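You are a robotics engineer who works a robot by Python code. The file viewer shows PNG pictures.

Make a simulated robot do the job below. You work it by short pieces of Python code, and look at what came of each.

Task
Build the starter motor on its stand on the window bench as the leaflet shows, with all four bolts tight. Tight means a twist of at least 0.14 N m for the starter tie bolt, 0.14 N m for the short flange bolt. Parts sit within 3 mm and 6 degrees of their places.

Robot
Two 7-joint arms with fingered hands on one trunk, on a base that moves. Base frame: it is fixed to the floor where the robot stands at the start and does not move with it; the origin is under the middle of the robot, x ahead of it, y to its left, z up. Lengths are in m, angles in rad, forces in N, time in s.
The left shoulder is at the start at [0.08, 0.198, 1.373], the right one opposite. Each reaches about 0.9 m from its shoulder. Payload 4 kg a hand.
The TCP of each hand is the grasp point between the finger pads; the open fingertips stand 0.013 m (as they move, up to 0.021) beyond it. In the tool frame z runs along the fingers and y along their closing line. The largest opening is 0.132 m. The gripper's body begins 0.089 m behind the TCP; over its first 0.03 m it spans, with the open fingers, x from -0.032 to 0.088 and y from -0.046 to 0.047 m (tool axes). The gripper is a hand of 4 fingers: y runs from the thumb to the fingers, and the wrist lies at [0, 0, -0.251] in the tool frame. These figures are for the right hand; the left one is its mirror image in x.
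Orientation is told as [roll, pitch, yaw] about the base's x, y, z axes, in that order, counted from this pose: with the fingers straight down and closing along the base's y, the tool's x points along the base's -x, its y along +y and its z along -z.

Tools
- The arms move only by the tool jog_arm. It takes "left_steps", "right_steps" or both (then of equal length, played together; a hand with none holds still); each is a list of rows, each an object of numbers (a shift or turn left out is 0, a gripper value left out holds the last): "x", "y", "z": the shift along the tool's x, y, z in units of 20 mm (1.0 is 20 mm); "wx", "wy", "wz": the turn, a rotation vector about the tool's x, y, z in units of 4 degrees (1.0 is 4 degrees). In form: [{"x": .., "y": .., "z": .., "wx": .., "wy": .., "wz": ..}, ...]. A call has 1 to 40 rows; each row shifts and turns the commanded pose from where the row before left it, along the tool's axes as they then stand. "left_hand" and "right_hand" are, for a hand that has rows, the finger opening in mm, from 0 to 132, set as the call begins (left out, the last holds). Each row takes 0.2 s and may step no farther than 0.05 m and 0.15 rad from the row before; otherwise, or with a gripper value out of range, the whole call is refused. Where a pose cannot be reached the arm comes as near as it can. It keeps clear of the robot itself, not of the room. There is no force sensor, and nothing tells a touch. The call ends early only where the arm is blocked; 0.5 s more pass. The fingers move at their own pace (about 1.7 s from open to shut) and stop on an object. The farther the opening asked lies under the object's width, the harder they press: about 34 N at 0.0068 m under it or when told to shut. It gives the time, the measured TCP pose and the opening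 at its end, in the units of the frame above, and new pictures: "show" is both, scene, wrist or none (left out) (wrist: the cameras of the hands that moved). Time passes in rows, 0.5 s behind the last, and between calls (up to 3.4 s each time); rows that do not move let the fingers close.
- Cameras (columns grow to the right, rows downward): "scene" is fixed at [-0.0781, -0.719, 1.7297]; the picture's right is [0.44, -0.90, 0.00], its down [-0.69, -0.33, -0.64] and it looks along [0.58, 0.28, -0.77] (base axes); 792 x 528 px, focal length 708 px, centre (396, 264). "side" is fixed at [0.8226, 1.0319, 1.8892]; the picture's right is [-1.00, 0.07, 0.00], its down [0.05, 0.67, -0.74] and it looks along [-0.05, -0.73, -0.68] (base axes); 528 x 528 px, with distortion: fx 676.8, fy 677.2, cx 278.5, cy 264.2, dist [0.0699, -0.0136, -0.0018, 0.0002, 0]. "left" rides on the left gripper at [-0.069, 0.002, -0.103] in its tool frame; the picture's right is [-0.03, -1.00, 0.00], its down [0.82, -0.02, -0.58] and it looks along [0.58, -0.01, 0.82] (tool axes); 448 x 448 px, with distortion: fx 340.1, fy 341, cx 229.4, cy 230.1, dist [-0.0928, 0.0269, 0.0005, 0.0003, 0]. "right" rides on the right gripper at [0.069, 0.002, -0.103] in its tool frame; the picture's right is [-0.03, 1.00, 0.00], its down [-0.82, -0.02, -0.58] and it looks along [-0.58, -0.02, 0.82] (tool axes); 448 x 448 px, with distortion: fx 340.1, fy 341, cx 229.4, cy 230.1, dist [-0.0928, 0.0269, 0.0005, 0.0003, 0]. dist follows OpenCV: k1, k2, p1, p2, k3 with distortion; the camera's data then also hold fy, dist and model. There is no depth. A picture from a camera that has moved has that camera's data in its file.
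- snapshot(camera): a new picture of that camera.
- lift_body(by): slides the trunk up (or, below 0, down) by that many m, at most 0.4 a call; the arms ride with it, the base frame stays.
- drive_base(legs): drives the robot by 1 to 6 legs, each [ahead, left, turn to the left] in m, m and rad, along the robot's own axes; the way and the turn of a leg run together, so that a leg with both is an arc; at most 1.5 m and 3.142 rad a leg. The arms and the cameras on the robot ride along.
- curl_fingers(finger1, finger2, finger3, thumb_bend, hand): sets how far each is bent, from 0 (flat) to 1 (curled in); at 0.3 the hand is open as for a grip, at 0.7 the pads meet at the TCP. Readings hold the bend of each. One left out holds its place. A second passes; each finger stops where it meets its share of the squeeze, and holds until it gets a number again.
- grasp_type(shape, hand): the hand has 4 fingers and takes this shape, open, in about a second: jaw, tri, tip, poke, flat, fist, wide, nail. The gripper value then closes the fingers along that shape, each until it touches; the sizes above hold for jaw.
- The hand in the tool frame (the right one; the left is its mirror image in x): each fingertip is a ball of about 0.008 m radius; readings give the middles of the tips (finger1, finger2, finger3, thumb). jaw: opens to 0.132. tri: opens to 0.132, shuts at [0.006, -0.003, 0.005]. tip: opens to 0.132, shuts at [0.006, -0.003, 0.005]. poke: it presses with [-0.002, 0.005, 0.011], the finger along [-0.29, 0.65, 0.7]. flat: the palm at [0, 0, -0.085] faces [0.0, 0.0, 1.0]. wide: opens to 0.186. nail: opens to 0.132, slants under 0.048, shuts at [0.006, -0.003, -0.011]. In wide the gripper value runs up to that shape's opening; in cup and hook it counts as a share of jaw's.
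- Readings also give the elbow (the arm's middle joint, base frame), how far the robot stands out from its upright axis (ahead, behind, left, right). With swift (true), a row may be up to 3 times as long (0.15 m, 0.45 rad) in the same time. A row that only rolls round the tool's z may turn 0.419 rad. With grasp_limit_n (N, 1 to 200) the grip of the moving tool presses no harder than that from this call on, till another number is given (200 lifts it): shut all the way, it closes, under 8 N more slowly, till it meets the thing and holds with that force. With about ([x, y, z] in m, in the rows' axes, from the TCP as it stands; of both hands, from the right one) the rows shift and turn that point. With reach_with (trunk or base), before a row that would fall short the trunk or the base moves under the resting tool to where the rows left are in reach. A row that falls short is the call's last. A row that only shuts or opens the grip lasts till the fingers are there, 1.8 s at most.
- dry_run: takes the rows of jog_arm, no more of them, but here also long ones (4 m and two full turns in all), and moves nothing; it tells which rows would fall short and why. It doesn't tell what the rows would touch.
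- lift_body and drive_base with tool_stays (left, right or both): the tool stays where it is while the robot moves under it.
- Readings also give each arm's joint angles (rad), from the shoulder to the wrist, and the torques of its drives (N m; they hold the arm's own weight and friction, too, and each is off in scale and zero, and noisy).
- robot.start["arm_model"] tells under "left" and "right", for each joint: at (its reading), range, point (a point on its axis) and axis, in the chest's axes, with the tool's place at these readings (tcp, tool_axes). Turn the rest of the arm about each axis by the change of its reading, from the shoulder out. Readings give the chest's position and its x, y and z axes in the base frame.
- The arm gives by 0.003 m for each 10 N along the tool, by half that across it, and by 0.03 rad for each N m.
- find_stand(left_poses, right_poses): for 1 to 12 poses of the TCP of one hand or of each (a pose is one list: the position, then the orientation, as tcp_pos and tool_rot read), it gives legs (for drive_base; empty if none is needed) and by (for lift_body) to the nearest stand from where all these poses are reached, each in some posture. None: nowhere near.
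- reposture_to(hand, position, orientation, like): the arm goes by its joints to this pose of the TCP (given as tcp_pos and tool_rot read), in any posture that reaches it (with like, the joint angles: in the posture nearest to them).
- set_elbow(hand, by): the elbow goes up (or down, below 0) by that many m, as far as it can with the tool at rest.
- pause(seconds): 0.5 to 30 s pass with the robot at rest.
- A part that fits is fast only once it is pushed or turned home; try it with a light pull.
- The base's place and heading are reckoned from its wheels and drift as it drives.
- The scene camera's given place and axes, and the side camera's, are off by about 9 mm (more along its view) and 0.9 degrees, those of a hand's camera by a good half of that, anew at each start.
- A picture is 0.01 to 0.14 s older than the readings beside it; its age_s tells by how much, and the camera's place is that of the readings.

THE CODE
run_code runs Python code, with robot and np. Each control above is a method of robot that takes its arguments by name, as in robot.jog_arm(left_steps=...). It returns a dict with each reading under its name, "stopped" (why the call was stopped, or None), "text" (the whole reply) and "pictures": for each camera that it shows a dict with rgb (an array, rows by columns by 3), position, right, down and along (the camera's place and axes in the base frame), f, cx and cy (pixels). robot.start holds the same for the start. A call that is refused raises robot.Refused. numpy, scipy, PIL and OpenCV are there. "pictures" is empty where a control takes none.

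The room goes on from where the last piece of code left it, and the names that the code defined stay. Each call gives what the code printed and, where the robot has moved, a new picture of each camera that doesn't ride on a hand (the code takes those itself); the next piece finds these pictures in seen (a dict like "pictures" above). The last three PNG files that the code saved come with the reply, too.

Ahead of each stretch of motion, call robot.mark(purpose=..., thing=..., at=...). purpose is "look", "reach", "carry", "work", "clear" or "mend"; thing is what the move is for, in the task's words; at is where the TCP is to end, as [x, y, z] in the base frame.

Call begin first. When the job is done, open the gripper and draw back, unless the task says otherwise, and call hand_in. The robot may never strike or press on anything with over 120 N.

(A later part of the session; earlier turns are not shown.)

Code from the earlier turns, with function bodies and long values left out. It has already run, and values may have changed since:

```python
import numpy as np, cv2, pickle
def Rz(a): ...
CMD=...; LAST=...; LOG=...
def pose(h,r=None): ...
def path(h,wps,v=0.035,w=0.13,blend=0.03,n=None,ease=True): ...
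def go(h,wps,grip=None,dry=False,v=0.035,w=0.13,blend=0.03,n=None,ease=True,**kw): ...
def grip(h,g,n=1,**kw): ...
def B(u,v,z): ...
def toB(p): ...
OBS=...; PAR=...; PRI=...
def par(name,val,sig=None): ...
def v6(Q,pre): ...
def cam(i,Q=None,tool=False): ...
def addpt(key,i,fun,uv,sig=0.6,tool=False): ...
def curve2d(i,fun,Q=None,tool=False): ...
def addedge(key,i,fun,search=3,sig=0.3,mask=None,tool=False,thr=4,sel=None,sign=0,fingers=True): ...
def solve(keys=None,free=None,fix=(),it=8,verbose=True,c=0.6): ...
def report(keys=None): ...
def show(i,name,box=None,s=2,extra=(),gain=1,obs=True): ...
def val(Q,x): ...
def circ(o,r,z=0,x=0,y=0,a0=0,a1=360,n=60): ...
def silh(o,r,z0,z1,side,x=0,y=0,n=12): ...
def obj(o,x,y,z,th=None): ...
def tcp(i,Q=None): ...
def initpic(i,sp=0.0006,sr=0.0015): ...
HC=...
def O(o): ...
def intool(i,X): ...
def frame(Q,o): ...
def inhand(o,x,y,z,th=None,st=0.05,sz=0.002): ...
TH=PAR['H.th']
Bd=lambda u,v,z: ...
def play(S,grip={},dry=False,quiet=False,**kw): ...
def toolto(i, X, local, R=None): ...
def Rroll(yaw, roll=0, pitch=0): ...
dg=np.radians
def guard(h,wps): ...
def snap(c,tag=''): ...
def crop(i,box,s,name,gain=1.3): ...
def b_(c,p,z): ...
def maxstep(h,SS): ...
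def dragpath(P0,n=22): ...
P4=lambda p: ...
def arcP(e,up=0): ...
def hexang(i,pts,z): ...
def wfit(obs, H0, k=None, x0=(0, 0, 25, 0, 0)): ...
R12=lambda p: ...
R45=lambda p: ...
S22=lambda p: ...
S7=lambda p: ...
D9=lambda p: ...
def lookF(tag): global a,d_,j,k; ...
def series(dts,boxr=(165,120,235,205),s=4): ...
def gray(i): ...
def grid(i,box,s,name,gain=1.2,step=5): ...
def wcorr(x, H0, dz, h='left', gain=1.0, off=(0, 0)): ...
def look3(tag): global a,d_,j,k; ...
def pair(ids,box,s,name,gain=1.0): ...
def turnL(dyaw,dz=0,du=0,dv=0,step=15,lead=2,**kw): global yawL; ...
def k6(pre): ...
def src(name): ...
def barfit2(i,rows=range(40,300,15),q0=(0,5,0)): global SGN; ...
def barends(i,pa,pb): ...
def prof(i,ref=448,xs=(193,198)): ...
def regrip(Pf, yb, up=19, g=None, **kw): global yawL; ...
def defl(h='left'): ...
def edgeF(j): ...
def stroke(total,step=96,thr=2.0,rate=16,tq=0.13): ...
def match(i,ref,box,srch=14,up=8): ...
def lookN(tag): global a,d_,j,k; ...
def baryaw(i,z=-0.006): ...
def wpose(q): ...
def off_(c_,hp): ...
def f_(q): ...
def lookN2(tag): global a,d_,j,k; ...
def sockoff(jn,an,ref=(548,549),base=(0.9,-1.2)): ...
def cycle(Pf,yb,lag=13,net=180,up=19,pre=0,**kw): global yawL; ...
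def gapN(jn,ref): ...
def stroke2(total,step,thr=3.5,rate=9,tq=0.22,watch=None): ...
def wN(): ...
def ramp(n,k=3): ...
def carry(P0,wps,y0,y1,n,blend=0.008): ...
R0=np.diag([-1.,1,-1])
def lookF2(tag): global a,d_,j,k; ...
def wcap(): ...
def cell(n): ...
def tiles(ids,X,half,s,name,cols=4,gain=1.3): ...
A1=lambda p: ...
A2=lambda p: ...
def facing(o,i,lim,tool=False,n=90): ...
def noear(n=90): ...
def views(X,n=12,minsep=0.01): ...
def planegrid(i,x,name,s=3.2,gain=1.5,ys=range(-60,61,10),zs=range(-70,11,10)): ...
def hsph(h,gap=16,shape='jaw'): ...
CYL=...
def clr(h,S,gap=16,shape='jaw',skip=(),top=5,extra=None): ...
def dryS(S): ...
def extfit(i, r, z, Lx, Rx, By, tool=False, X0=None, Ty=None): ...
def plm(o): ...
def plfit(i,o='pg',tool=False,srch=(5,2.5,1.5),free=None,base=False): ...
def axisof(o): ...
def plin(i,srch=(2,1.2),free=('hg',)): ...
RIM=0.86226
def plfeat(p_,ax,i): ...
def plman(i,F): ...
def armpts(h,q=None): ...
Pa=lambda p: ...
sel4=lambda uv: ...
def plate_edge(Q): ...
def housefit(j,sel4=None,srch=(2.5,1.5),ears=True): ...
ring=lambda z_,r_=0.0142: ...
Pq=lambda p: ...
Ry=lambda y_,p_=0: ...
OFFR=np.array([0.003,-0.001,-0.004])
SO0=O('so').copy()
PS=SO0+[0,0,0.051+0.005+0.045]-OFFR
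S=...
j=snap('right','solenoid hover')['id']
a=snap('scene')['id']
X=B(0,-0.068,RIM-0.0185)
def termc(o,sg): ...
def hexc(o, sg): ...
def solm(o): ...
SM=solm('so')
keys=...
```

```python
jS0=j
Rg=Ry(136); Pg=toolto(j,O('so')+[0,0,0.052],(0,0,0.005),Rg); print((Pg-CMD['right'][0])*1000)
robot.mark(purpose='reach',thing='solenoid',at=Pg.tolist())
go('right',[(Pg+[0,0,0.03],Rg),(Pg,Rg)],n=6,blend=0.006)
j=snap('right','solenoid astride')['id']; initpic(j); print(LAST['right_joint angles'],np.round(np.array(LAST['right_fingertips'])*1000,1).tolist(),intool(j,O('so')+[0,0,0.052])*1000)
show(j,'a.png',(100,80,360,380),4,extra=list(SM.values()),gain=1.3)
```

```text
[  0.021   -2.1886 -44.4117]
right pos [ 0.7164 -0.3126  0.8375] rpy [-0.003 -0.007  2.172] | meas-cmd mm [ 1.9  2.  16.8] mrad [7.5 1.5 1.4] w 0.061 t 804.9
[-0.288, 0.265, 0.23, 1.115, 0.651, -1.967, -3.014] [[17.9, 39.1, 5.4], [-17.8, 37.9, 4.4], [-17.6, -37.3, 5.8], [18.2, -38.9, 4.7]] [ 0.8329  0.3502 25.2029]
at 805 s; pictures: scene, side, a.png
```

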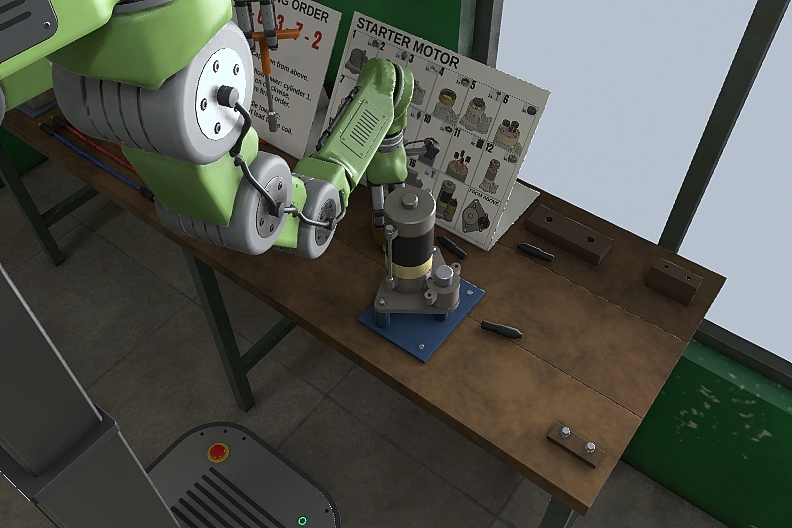

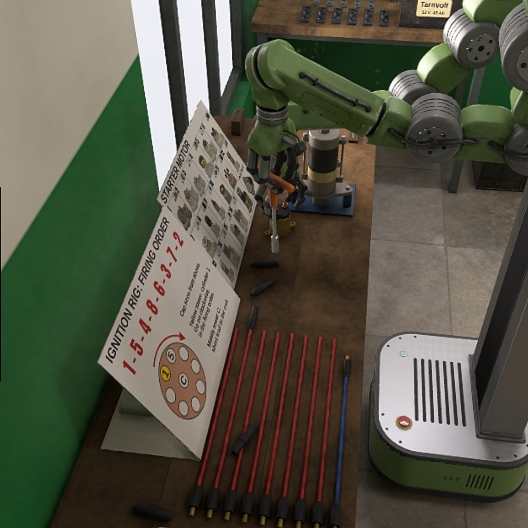

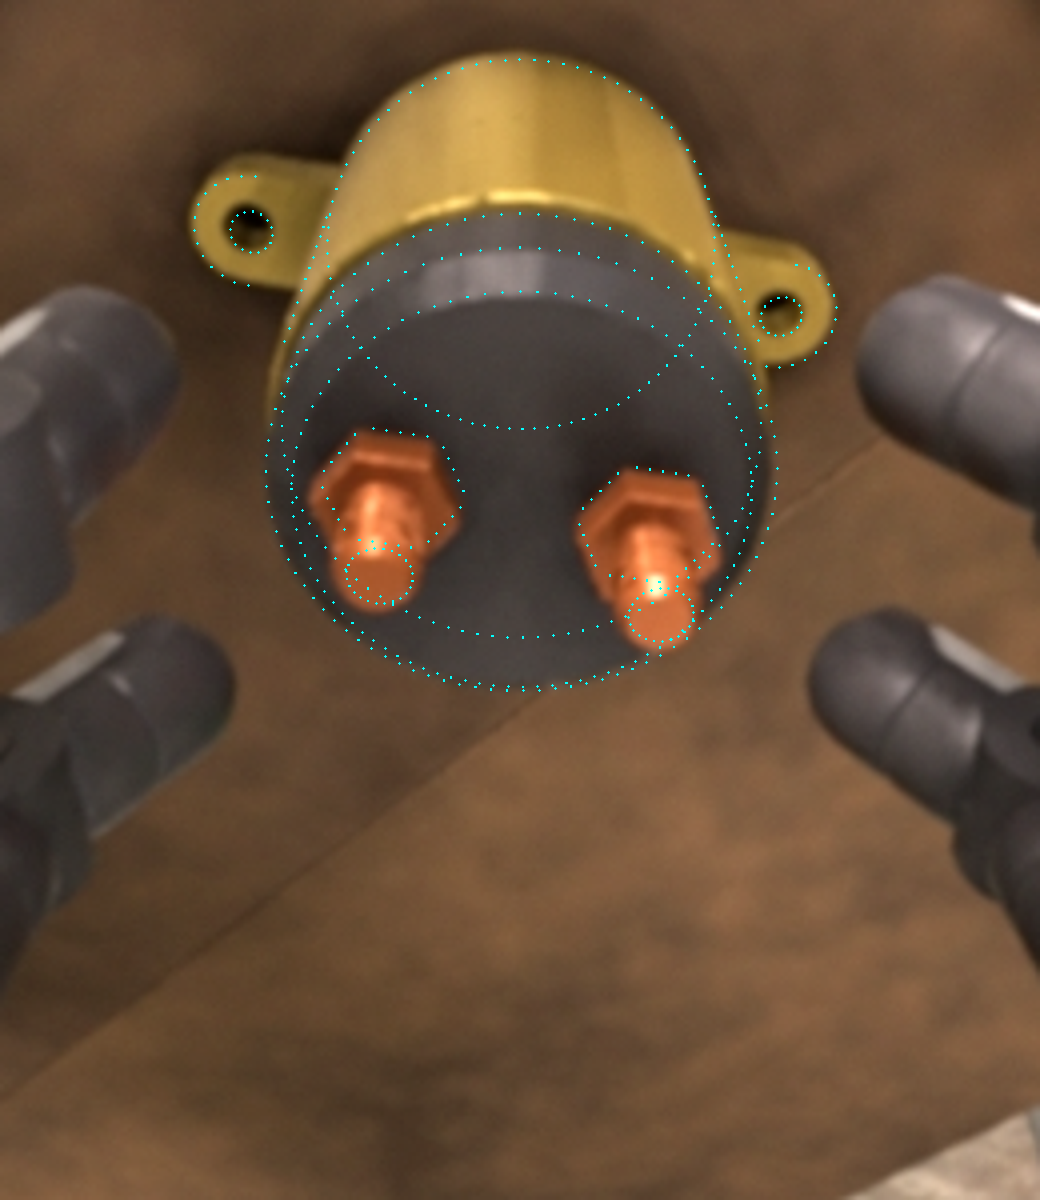

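```python
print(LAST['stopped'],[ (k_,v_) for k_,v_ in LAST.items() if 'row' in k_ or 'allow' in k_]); print(toB(CMD['right'][0]),toB(pose('right')[0]))
jS1=j; src('resync'); src('torows')
```

```text
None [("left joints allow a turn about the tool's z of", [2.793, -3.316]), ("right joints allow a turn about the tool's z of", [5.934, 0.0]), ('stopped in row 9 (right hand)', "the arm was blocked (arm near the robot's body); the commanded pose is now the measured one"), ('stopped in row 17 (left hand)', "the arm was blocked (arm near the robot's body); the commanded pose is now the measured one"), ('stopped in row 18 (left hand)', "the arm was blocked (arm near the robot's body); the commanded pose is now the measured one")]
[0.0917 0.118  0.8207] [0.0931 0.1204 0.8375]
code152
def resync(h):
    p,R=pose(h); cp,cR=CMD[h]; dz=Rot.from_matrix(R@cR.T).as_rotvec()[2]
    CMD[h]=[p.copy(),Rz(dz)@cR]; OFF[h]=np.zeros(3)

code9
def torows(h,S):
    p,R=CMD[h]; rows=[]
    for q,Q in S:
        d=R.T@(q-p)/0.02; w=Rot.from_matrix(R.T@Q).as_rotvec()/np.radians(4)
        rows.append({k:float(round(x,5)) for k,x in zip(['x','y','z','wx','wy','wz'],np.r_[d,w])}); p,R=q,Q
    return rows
at 805 s; pictures: none, as the robot has not moved
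```

```python
CMD['right']=[Pg+[0,0,0.0222],Rg]
S=path('right',[(Pg+[0,0,0.014],Ry(131.5)),(Pg,Ry(130.5))],n=4,blend=0.004,ease=False)
r=dryS({'right':S})
if 'every row' in r['text']:
    r=play({'right':S}); print(r['text'][:200])
    j=snap('right','solenoid astride')['id']; initpic(j); print(LAST['right_joint angles'],np.round(np.array(LAST['right_fingertips'])*1000,1).tolist(),intool(j,O('so')+[0,0,0.052])*1000)
    show(j,'a.png',(100,80,360,380),4,extra=list(SM.values()),gain=1.3)
```

```text
every row is in reach
right pos [ 0.7164 -0.3136  0.8168] rpy [ 0.001 -0.009  2.07 ] | meas-cmd mm [ 1.9  1.  -3.9] mrad [ 7.4  5.2 -4.6] w 0.061 t 806.1
t: 806.1
left_tcp_pos: [0.7508, -0.0833, 1.0845]
left_tool_rot: [0.004, 0.003, 2.133]
left_grip_width: 0.0001
left_shape: jaw
left_bend: [0.71, 0.72, 0.72, 0.7]
left_fingertips: [[-0.0175, 0.0044, 0.0
[-0.286, 0.295, 0.187, 1.056, 0.602, -1.869, -2.964] [[17.9, 39.1, 5.4], [-17.8, 37.9, 4.4], [-17.6, -37.3, 5.8], [18.2, -38.9, 4.7]] [-0.3919 -0.6171  4.3998]
at 806 s; pictures: scene, side, a.png
```

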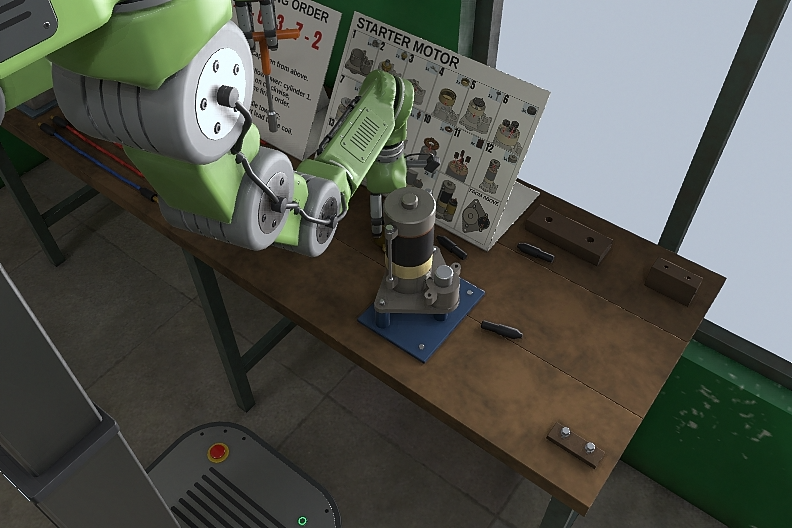

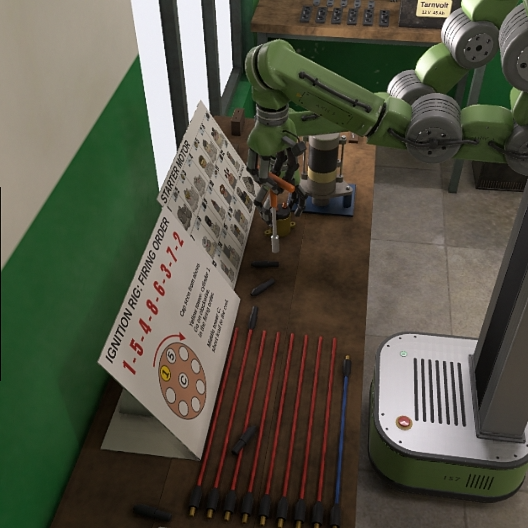

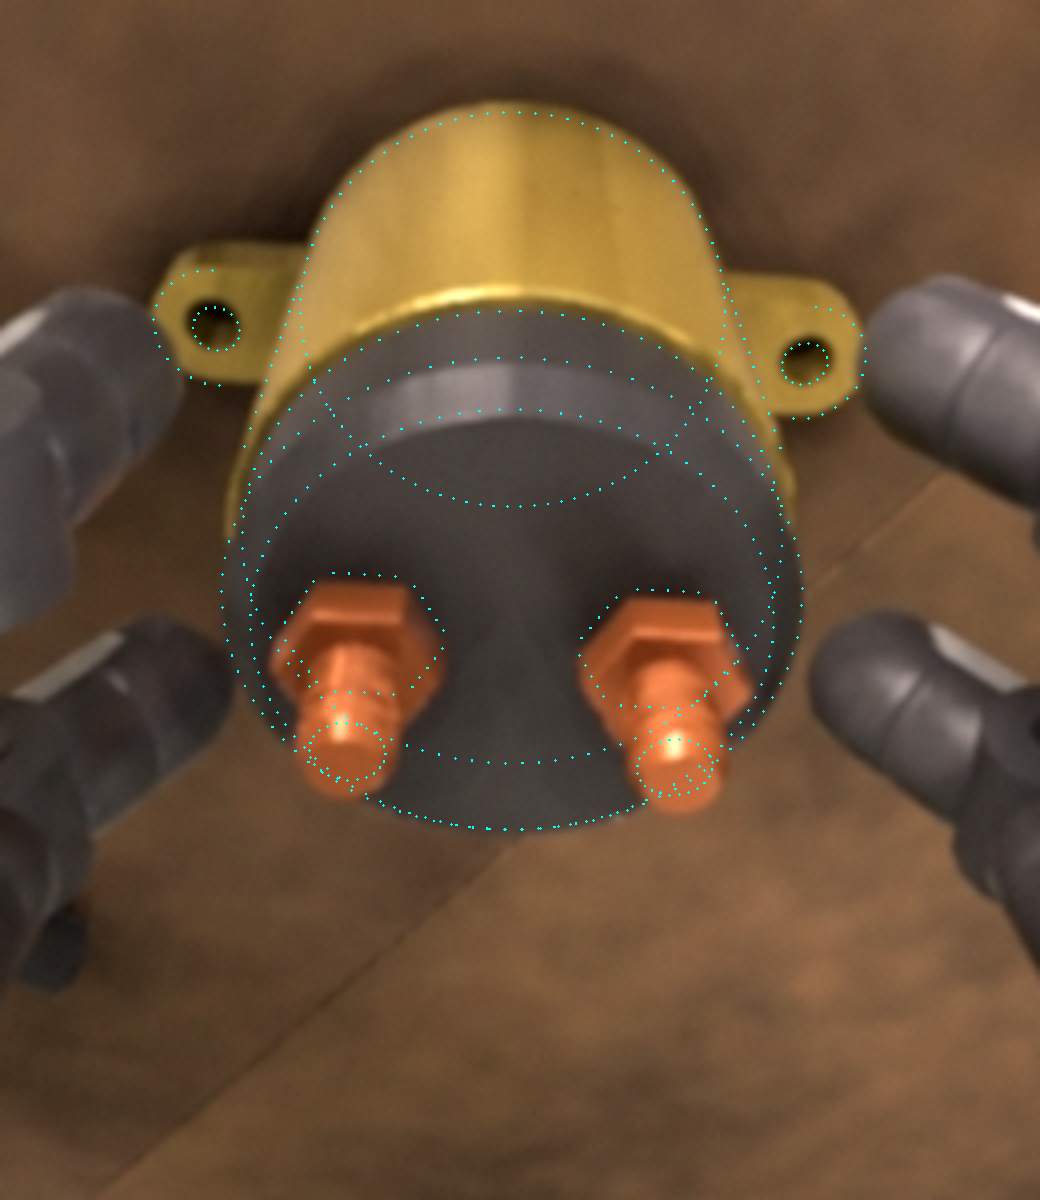

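```python
jS2=j
PAR['SO.h2']=0.068; PAR['SO.ht']=0.083; PAR['SO.rt']=0.0036; PAR['SO.rn']=0.0075; PAR['SO.r2']=0.0228
def solobs(i,o,s_,tool=False,ears=True):
    M=solm(o); K_=[]
    def A_(kk,**kw):
        addedge(o+kk,i,M[kk],search=s_,tool=tool,**kw); K_.append((o+kk,i))
    A_('base',sel=facing(o,i,48,tool),thr=2); A_('y1',sel=facing(o,i,60,tool),thr=3)
    uvA=curve2d(i,M['tA'],None,tool).mean(0); uvB=curve2d(i,M['tB'],None,tool).mean(0)
    off=lambda uv:(np.abs(uv[:,0]-uvA[0])>18)&(np.abs(uv[:,0]-uvB[0])>18)
    A_('top',sel=lambda uv:facing(o,i,30,tool)|(facing(o,i,-140,tool)&off(uv)),thr=1.5)
    for kk,c_ in (('tA',uvA),('tB',uvB)): A_(kk,sel=lambda uv,c_=c_:uv[:,1]>c_[1]+1,thr=4,fingers=False)
    for kk in ('nA','nB'):
        cy=curve2d(i,M[kk],None,tool)[:,1]; A_(kk,sel=cy<cy.min()+0.32*np.ptp(cy),thr=4,fingers=False)
    for kk in (('hA','hB','eA','eB') if ears else ())+('sL','sR'): A_(kk,thr=2)
    return K_
for i_ in (jS0,jS1,jS2):
    for n_,s_ in zip(k6('p%d'%i_),[0.001,0.001,0.001,0.003,0.003,0.003]): PRI[n_]=(0.0,s_)
for s_ in (3,2,1.5):
    keys=sum([solobs(i_,'so',s_) for i_ in (jS0,jS1,jS2)],[])
    solve(keys,free=['so','SO','p%d'%jS0,'p%d'%jS1,'p%d'%jS2],verbose=s_==1.5)
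report([k_ for k_ in keys if k_[1]==jS2]); print(toB(O('so')),np.degrees(PAR['so.th']-TH),intool(j,O('so')+[0,0,0.052])*1000,[np.round(v6(PAR,'p%d'%i_)*1000,1) for i_ in (jS0,jS1,jS2)])
show(j,'a.png',(130,95,330,295),6,gain=1.3)
```

```text
SO.R=26.97(0.03) SO.h1=56.58(0.37) SO.h2=70.05(0.27) SO.ht=85.62(0.28) SO.na=13.49(19.75) SO.r1=26.52(0.07) SO.r2=22.45(0.06) SO.re=7.53(0.03) SO.rh=3.23(0.02) SO.rn=7.15(0.03) SO.rt=3.25(0.05) SO.t=8.01(0.18) SO.ta=2.89(1.33) SO.xt=13.00(0.03) so.th=421.75(1.84) so.x=716.88(0.58) so.y=-314.53(0.59) so.z=760.12(0.19)
sobase@694:0.17/24 soy1@694:0.24/28 sotop@694:0.26/27 sotA@694:0.31/11 sotB@694:0.33/11 sonA@694:0.22/11 sonB@694:0.15/11 sohA@694:0.11/16 sohB@694:0.15/16 soeA@694:0.09/6 soeB@694:0.04/5 sosL@694:0.10/12 sosR@694:0.49/3
[0.094  0.1186 0.7601] 35.79736738083511 [ 0.8487 -0.5453  4.8663] [array([ 0.3, -0.3, -0.1, -0.1,  0.8, -1.5]), array([-0.2, -0.2,  1.7, -0.8,  1.4,  0.4]), array([-0.1,  0.5,  0.5, -0.5,  2.6,  1.1])]
at 806 s; pictures: a.png
```

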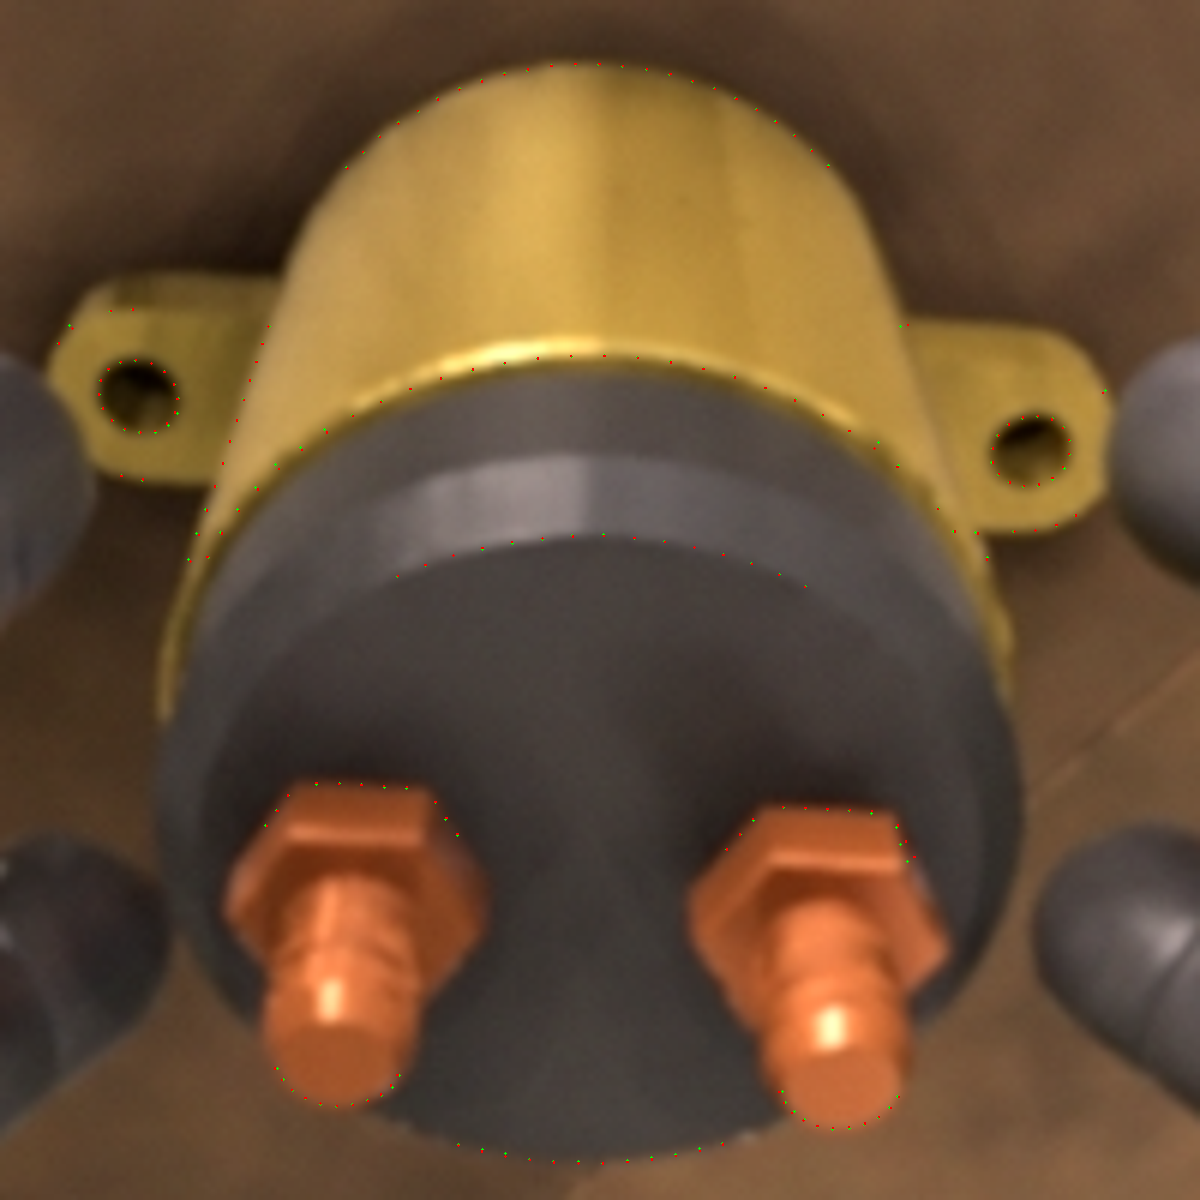

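```python
grip('right',0,grasp_limit_n=26)
P0,R_=CMD['right']; T0=np.array(LAST['right_joint torques'])
robot.mark(purpose='carry',thing='solenoid',at=B(0,-0.068,0.92).tolist())
play({'right':[(P0+[0,0,z_],R_) for z_ in (0.002,0.007,0.015,0.024,0.03)]})
j=snap('right','solenoid lifted')['id']; initpic(j); print(np.round(np.array(LAST['right_fingertips'])*1000,1).tolist(),np.round(np.array(LAST['right_joint torques'])-T0,2),LAST['right_joint angles'])
tp,tR=tcp(jS2); p_,R_s=frame(PAR,'so'); pt=tR.T@(p_-tp); Rt=tR.T@R_s
th_t=np.arctan2((R0@Rt)[1,0],(R0@Rt)[0,0])
inhand('hs',*pt,th=th_t,st=0.03,sz=0.003); print(pt*1000,np.degrees(th_t))
def solin(i,srch=(4,2,1.5),ears=True):
    for s_ in srch:
        keys=solobs(i,'hs',s_,tool=True,ears=ears); solve(keys,free=['hs'],verbose=s_==srch[-1])
    report(keys); p_,R_=frame(PAR,'hs'); tp,tR=tcp(i); W_=Rz(-TH)@tR@R_
    print('base at',toB(tp+tR@p_),'lean',np.round(np.degrees(W_[:2,2]),2),'heading',round(np.degrees(np.arctan2(W_[1,0],W_[0,0])),2)); return p_,R_
ps,Rs=solin(j); show(j,'a.png',(130,95,330,295),6,gain=1.3)
```

```text
right pos [ 0.7164 -0.3135  0.8165] rpy [ 0.002 -0.006  2.071] | meas-cmd mm [ 1.9  1.1 -4.2] mrad [ 4.3  4.6 -3.6] w 0.0372 t 808.6
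tips [[17.1, 25.8, 5.0], [-17.5, 24.2, 4.7], [-17.4, -23.9, 5.2], [18.7, -25.7, 5.7]] [0.59, 0.61, 0.6, 0.58]
right pos [ 0.7176 -0.3145  0.8484] rpy [ 0.    -0.008  2.071] | meas-cmd mm [ 3.1  0.2 -2.3] mrad [ 7.   3.8 -3.6] w 0.0373 t 810.2
[[17.1, 25.8, 5.0], [-17.5, 24.2, 4.7], [-17.4, -23.9, 5.2], [18.1, -26.1, 4.0]] [-0.38  1.13  0.51  0.73  0.15  0.1   0.01] [-0.284, 0.251, 0.265, 1.121, 0.672, -2.007, -2.896]
[ 1.318  -0.7453 56.8638] -94.55951960760261
hs.th=-1649.84(1.67) hs.tx=4.18(0.91) hs.ty=3.87(0.78) hs.x=1.45(0.05) hs.y=-0.17(0.06) hs.z=56.51(0.07)
hsbase@695:0.10/24 hsy1@695:0.13/19 hstop@695:0.19/27 hstA@695:0.21/11 hstB@695:0.22/11 hsnA@695:0.21/11 hsnB@695:0.28/11 hseA@695:0.63/4 hssR@695:0.24/3
base at [0.0948 0.1166 0.7915] lean [ 0.06 -0.32] heading 35.84
at 810 s; pictures: scene, side, a.png
```

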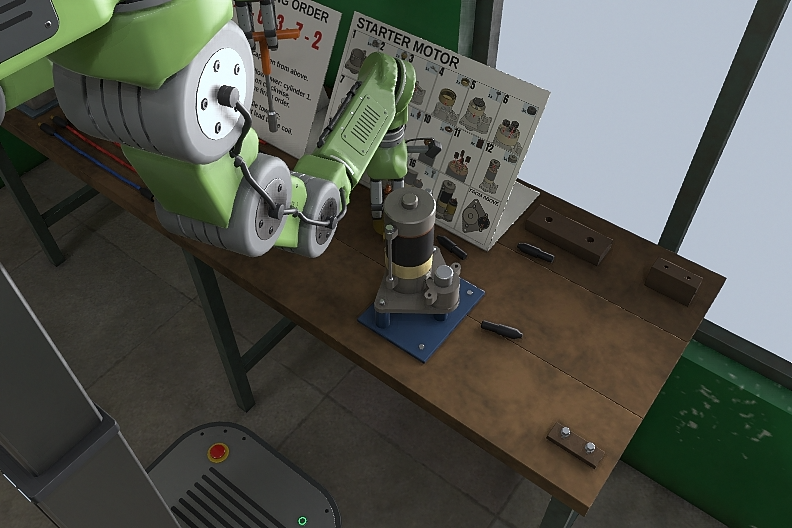

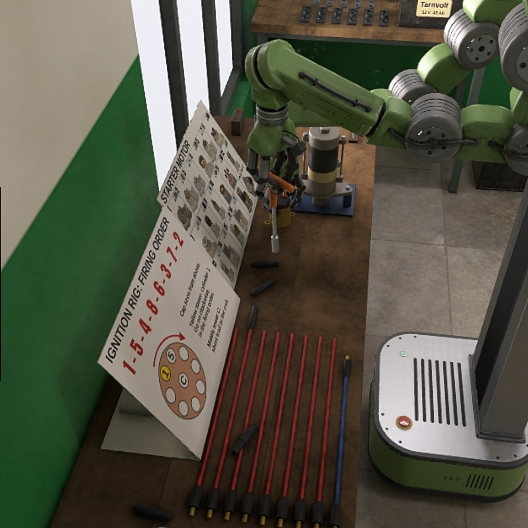

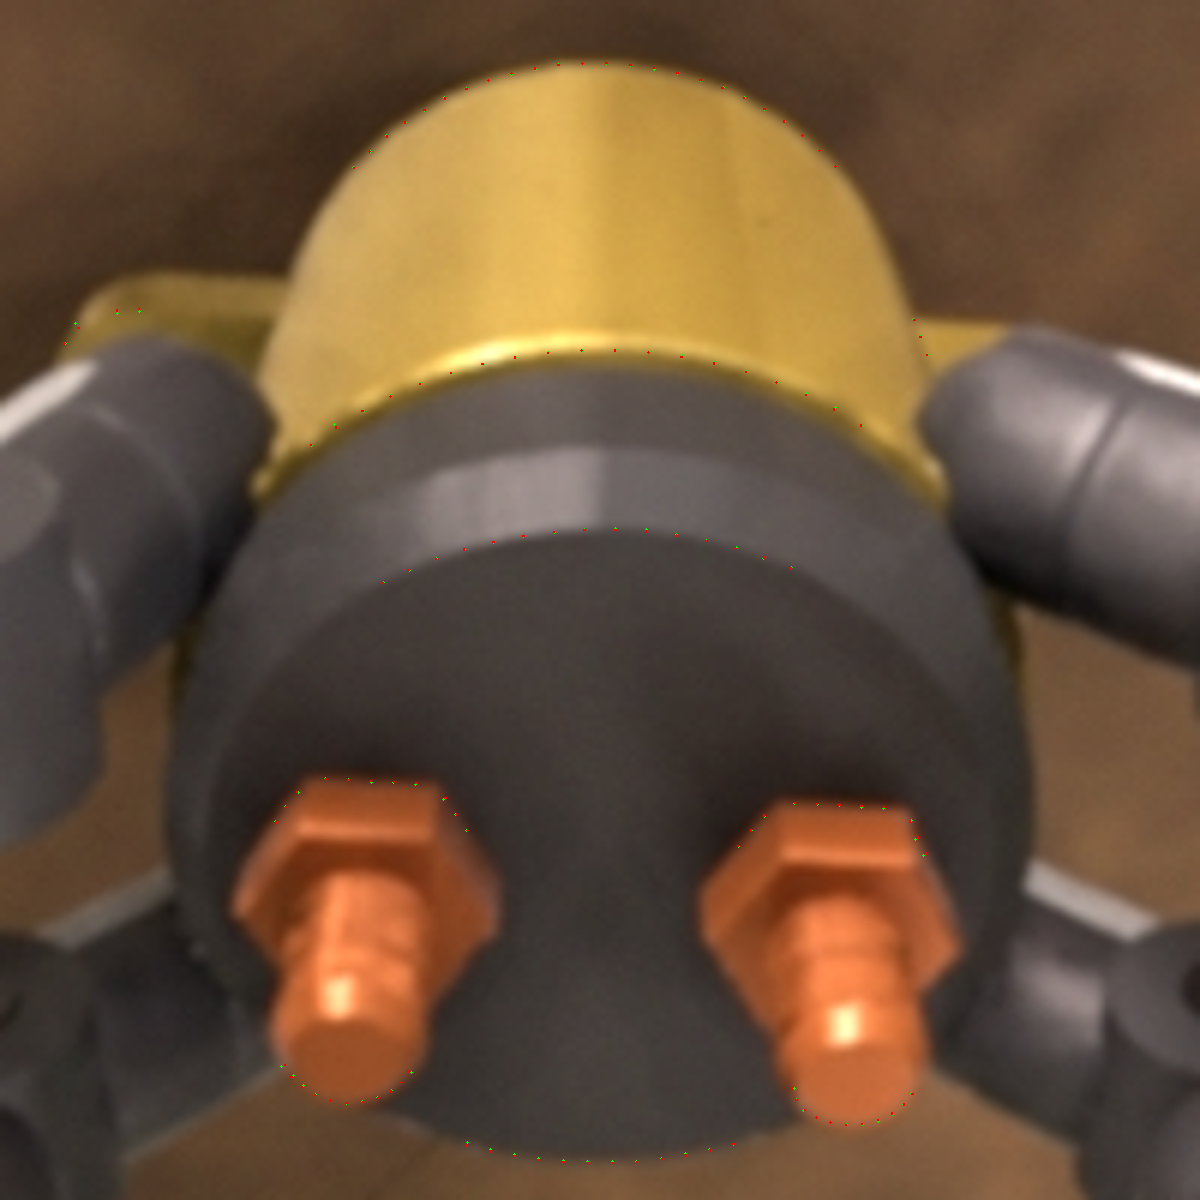

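```python
CYL.pop('sol'); CYL.pop('term')
RS=Ry(94.7); PSH=B(0,-0.076,0.8837+0.009)-RS@ps-np.array([0.003,-0.001,-0.002])
P0,R_=CMD['right']
S=path('right',[(P0+Bd(20,0,50),Ry(126)),(B(0.150,0.06,0.945),Ry(116)),(B(0.148,-0.07,0.962),Ry(102)),(B(0.04,-0.115,0.960),Ry(96)),(PSH,RS)],v=0.026,blend=0.04)
SOX=np.array([(0,0,z_,27) for z_ in (10,30)]+[(x_,y_,50,7) for x_,y_ in ((20,0),(-20,0),(0,20),(0,-20),(14,14),(14,-14),(-14,14),(-14,-14),(3,-37),(-1,37))])/1000
print(len(S),maxstep('right',S)); clr('right',S,gap=36,extra=SOX); guard('right',S[::4]); r=dryS({'right':S})
if 'every row' in r['text']:
    robot.mark(purpose='carry',thing='solenoid',at=(PSH+Bd(0,8,-30.5)).tolist())
    play({'right':S}); j=snap('right','solenoid over plunger')['id']; initpic(j); a=snap('scene')['id']; ps,Rs=solin(j)
    show(j,'a.png',(90,30,370,300),4,extra=[HC[k_] for k_ in ('r3','sF','sN','esF','esN')],gain=1.1); crop(a,(395,215,475,320),9,'c.png',1.6)
```

```text
23 [np.float64(0.026157448017981193), np.float64(0.05536909251101461)]
right clear: [('yoke', 8.8, 22, [0, 0, 10]), ('plunger', 10.2, 22, [-14, -14, 50]), ('cap', 10.9, 22, [0, 0, 10]), ('hous', 20.9, 22, [-20, 0, 50]), ('earF', 28.8, 9, [-18, 53, -41])]
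guard (r,dz,margin) [(0.46, -0.552, 0.17), (0.478, -0.506, 0.17), (0.499, -0.459, 0.17), (0.492, -0.446, 0.16), (0.417, -0.446, 0.084), (0.36, -0.453, 0.031)]
every row is in reach
right pos [ 0.5827 -0.484   0.9459] rpy [ 0.    -0.007  1.45 ] | meas-cmd mm [ 0.1 -0.3 -5.3] mrad [ 6.9 -0.8  0.2] w 0.037 t 815.9
hs.th=-1668.19(1.63) hs.tx=3.56(0.92) hs.ty=-1.24(0.80) hs.x=1.55(0.05) hs.y=-0.35(0.06) hs.z=56.44(0.08)
hsbase@696:0.21/22 hsy1@696:0.42/19 hstop@696:0.23/23 hstA@696:0.56/11 hstB@696:0.16/10 hsnA@696:0.23/10 hsnB@696:0.06/11 hseA@696:0.93/6 hssL@696:0.33/3 hssR@696:0.47/3
base at [-0.0027 -0.0759  0.8896] lean [-0.14 -0.48] heading -0.77
at 816 s; pictures: scene, side, a.png, c.png
```

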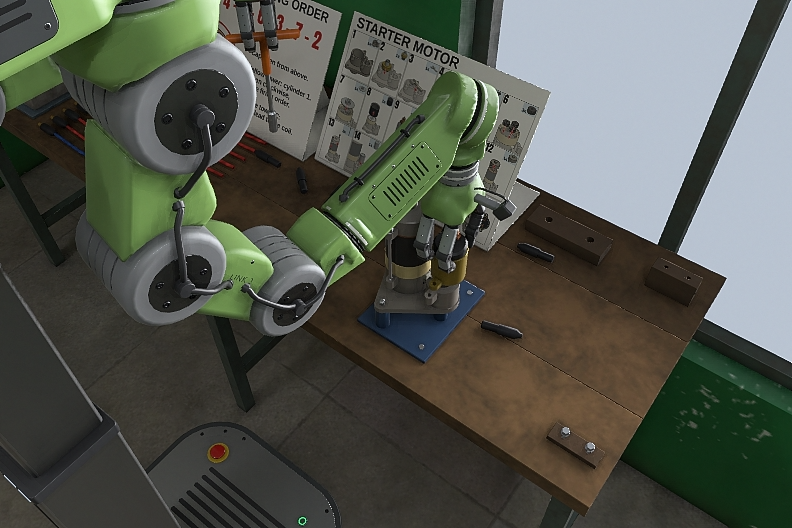

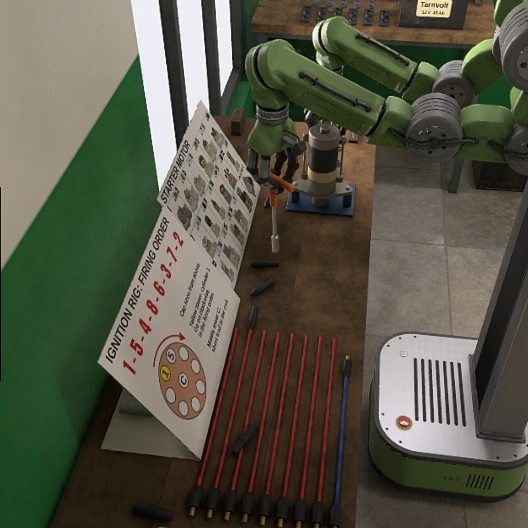

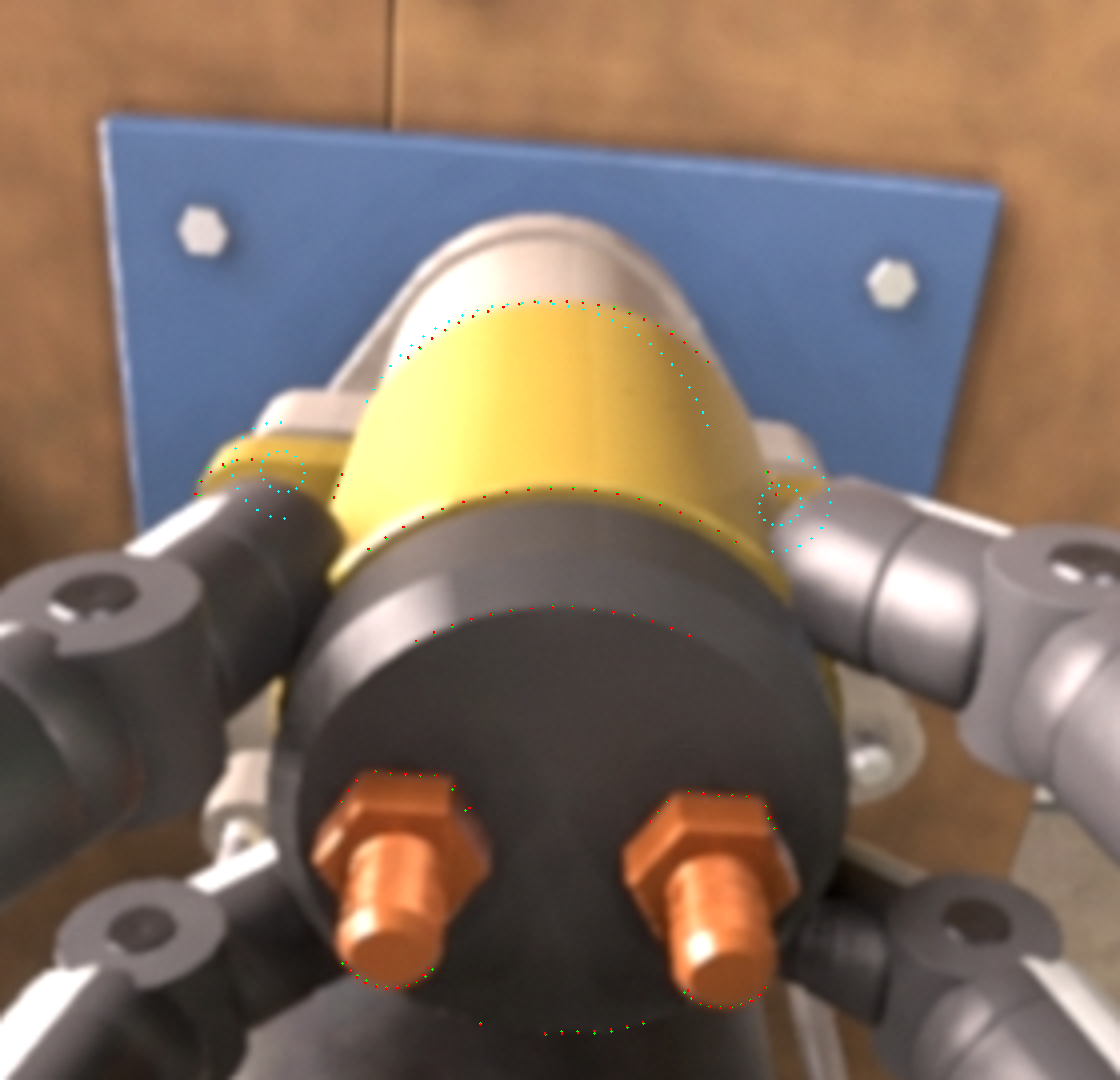

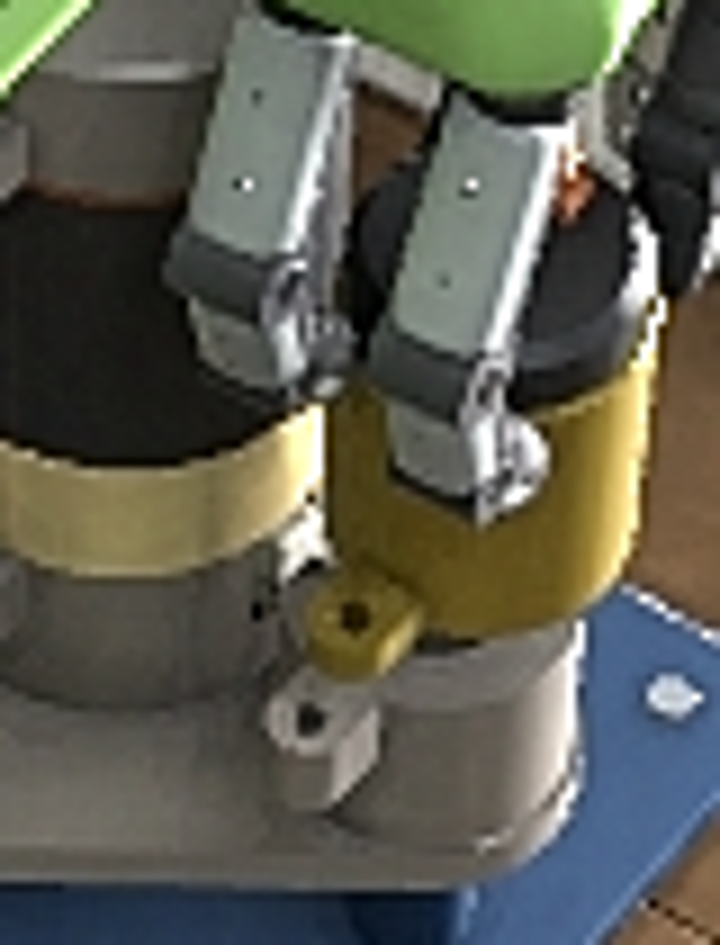

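```python
par('H.bz',-0.036); par('H.bR',0.027); par('H.fR',0.030); par('H.fb',-0.046); par('H.ez',-0.014)
for nm,u_ in (('A',0.070),('B',-0.070)): par('H.s%su'%nm,u_); par('H.s%sv'%nm,-0.083)
par('H.sz',-0.092); par('H.sr',0.0046)
def line(o,p0,p1,n=16):
    def f(Q):
        p_,R_=frame(Q,o); A_=np.array([val(Q,x_) for x_ in p0]); B_=np.array([val(Q,x_) for x_ in p1]); return p_+(A_+np.linspace(0,1,n)[:,None]*(B_-A_))@R_.T
    return f
def pt1(o,x,y,z): 
    def f(Q):
        p_,R_=frame(Q,o); return p_+np.array([[val(Q,x),val(Q,y),val(Q,z)]])@R_.T
    return f
HB=dict(bb=circ('H','H.bR','H.bz',y='H.d',a0=215,a1=325,n=24),fl=circ('H','H.fR','H.fb',y='H.d',a0=235,a1=305,n=16),
 elF=line('H',(0.029,-0.0755,'H.ez'),(0.037,-0.0755,'H.ez'),6),elN=line('H',(-0.029,-0.0755,'H.ez'),(-0.037,-0.0755,'H.ez'),6),
 eaF=circ('H','H.re','H.ez',x='H.b',y='H.d',a0=270,a1=320,n=6),eaN=circ('H','H.re','H.ez',x=-0.037,y='H.d',a0=220,a1=270,n=6),
 pe=line('H',(-0.08,'H.pv1','H.pz'),(0.08,'H.pv1','H.pz'),30))
def blob(i,uv0,rad=11):
    im=LOG[i]['rgb'].astype(float); x0_,y0_=int(round(uv0[0])),int(round(uv0[1])); w=im[y0_-rad:y0_+rad+1,x0_-rad:x0_+rad+1,0]; m=np.clip((w-np.percentile(w,25))/(np.percentile(w,92)-np.percentile(w,25)),0,1); m=np.clip((m-0.25)/0.5,0,1)
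    yy,xx=np.mgrid[-rad:rad+1,-rad:rad+1]; return np.array([x0_+(m*xx).sum()/m.sum(),y0_+(m*yy).sum()/m.sum()])
for i_,(pa,pb_) in {681:((132,96),(335,80)),689:((129,100),(326,84)),696:((141,88),(313,101))}.items():
    ua=blob(i_,blob(i_,pa)); ub=blob(i_,blob(i_,pb_)); print(i_,ua,ub,b_(cam(i_),ua,0.770),b_(cam(i_),ub,0.770))
show(689,'a.png',(110,50,360,180),6,extra=list(HB.values()),gain=1.0,obs=False); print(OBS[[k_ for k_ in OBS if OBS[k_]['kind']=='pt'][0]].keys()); src('addpt'); src('res1')
```

```text
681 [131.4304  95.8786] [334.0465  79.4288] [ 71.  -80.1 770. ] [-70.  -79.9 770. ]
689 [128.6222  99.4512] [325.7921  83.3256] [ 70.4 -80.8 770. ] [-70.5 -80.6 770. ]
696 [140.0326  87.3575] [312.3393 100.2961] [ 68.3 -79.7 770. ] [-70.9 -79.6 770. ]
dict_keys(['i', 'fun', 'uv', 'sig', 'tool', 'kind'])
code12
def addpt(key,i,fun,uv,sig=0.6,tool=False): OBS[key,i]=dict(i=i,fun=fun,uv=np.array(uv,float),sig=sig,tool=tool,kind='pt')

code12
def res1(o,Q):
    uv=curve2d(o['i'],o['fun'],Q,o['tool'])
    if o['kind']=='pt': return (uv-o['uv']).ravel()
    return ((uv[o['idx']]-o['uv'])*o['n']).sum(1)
at 816 s; pictures: a.png
```

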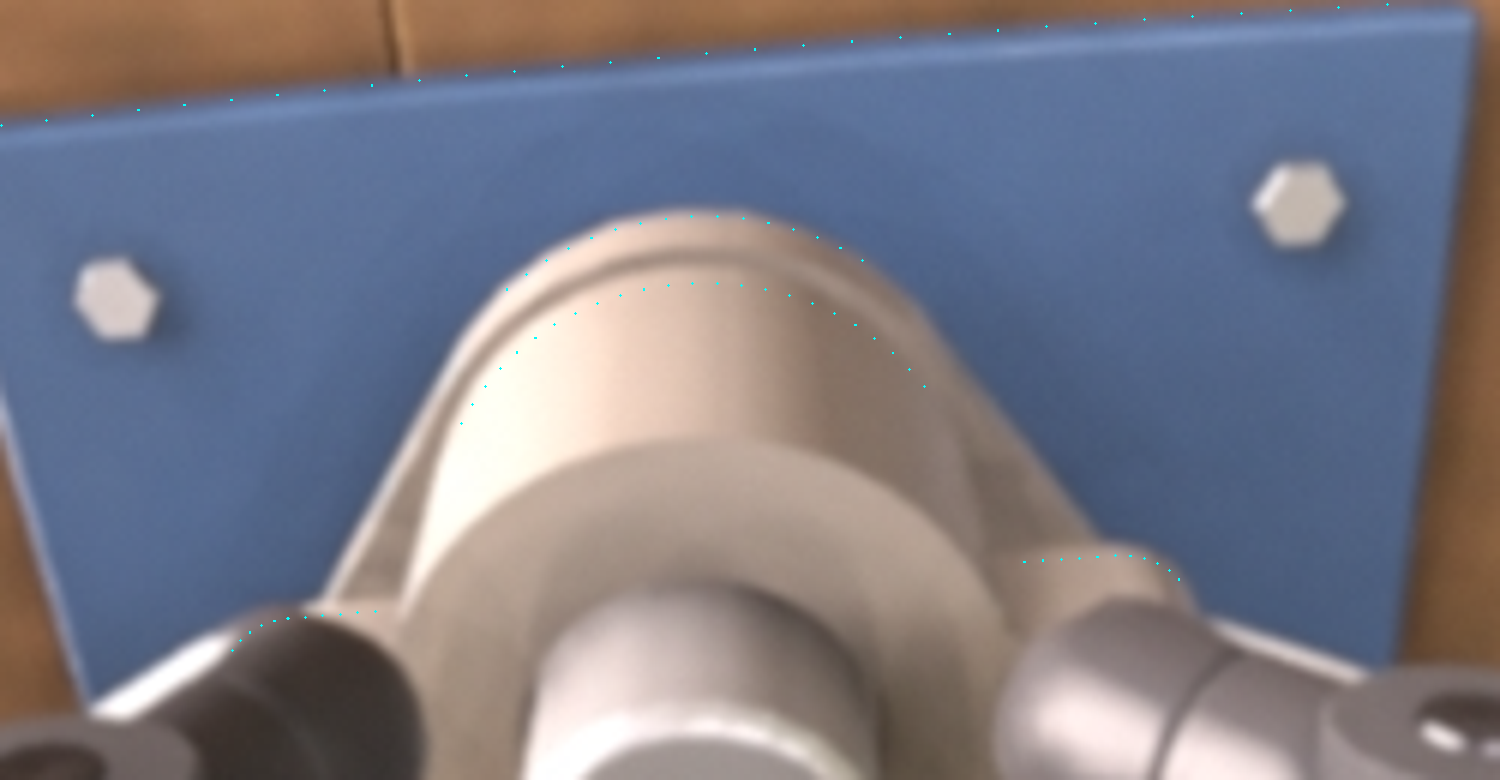

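```python
PAR['H.bz']=-0.040; PAR['H.fR']=0.0305; PAR['H.ez']=-0.016; PAR['H.pv1']=-0.1002; par('H.pv2',-0.1002); HB['pe']=line('H',(-0.08,'H.pv2','H.pz'),(0.08,'H.pv2','H.pz'),30); PAR['H.pv1']=-0.10092
for nm,u_ in (('A',0.070),('B',-0.070)): par('H.s%su'%nm,u_,0.0005); par('H.s%sv'%nm,-0.080,0.0005)
def standobs(i,s_,ears=True,mask=None):
    K_=[]
    for nm in 'AB':
        f=pt1('H','H.s%su'%nm,'H.s%sv'%nm,'H.sz'); u0=curve2d(i,f)[0]
        if 14<u0[0]<434 and 14<u0[1]<434: addpt('sb'+nm,i,f,[blob(i,blob(i,u0))],sig=0.25); K_.append(('sb'+nm,i))
    for kk in ('fl','pe')+(('elF','elN','eaF','eaN') if ears else ()):
        addedge('hb'+kk,i,HB[kk],search=s_,thr=2,sel=mask); K_.append(('hb'+kk,i))
    return K_
jh=j
for n_,s_,m_ in zip(k6('p%d'%jh),[0.003,0.003,0.0015,0.003,0.003,0.008],[0.0007,-0.001,0.0015,0,0,0]): PRI[n_]=(m_,s_); PAR[n_]=m_
for s_ in (3,2,1.5):
    keys=[]
    for i_ in (681,683,689): keys+=standobs(i_,s_)+[('r3',i_)]
    keys+=standobs(jh,s_)
    solve(keys,free=['H.fR','H.fb','H.ez','H.sAu','H.sAv','H.sBu','H.sBv','H.sz','H.pv2']+['p%d'%i_ for i_ in (681,683,689,jh)],verbose=s_==1.5)
report([k_ for k_ in keys if k_[1]==jh]); print([np.round(v6(PAR,'p%d'%i_)*1000,1) for i_ in (681,683,689,jh)])
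ps,Rs=solin(jh,srch=(1.5,),ears=False)
show(jh,'a.png',(110,50,360,180),6,gain=1.0)
```

```text
H.ez=-16.44(0.13) H.fR=29.06(0.20) H.fb=-50.50(0.78) H.pv2=-100.41(0.11) H.sAu=70.05(0.28) H.sAv=-80.05(0.26) H.sBu=-70.22(0.25) H.sBv=-80.45(0.26) H.sz=-92.35(0.85)
sbA@696:0.30/2 sbB@696:0.23/2 hbfl@696:0.09/16 hbpe@696:0.32/30 hbelF@696:0.28/6 hbelN@696:0.54/3 hbeaF@696:0.11/6 hbeaN@696:0.22/6
[array([ 0.8, -1.1,  1.8, -1. ,  3.5,  5.8]), array([ 1.5, -0.9,  1.6, -0.2,  4.1,  4.8]), array([ 0.8, -1.3,  1.7,  2.8,  0.2,  3.7]), array([ 0.2, -1.8,  2.3,  1.9, -3.2,  1.4])]
hs.th=-1668.76(2.06) hs.tx=3.48(0.98) hs.ty=-1.16(0.84) hs.x=1.55(0.05) hs.y=-0.34(0.07) hs.z=56.44(0.08)
hsbase@696:0.24/23 hsy1@696:0.42/19 hstop@696:0.23/23 hstA@696:0.52/11 hstB@696:0.16/10 hsnA@696:0.25/10 hsnB@696:0.05/11 hssL@696:0.35/3 hssR@696:0.50/3
base at [-0.002  -0.0774  0.8918] lean [-0.29 -0.62] heading -0.73
at 816 s; pictures: a.png
```

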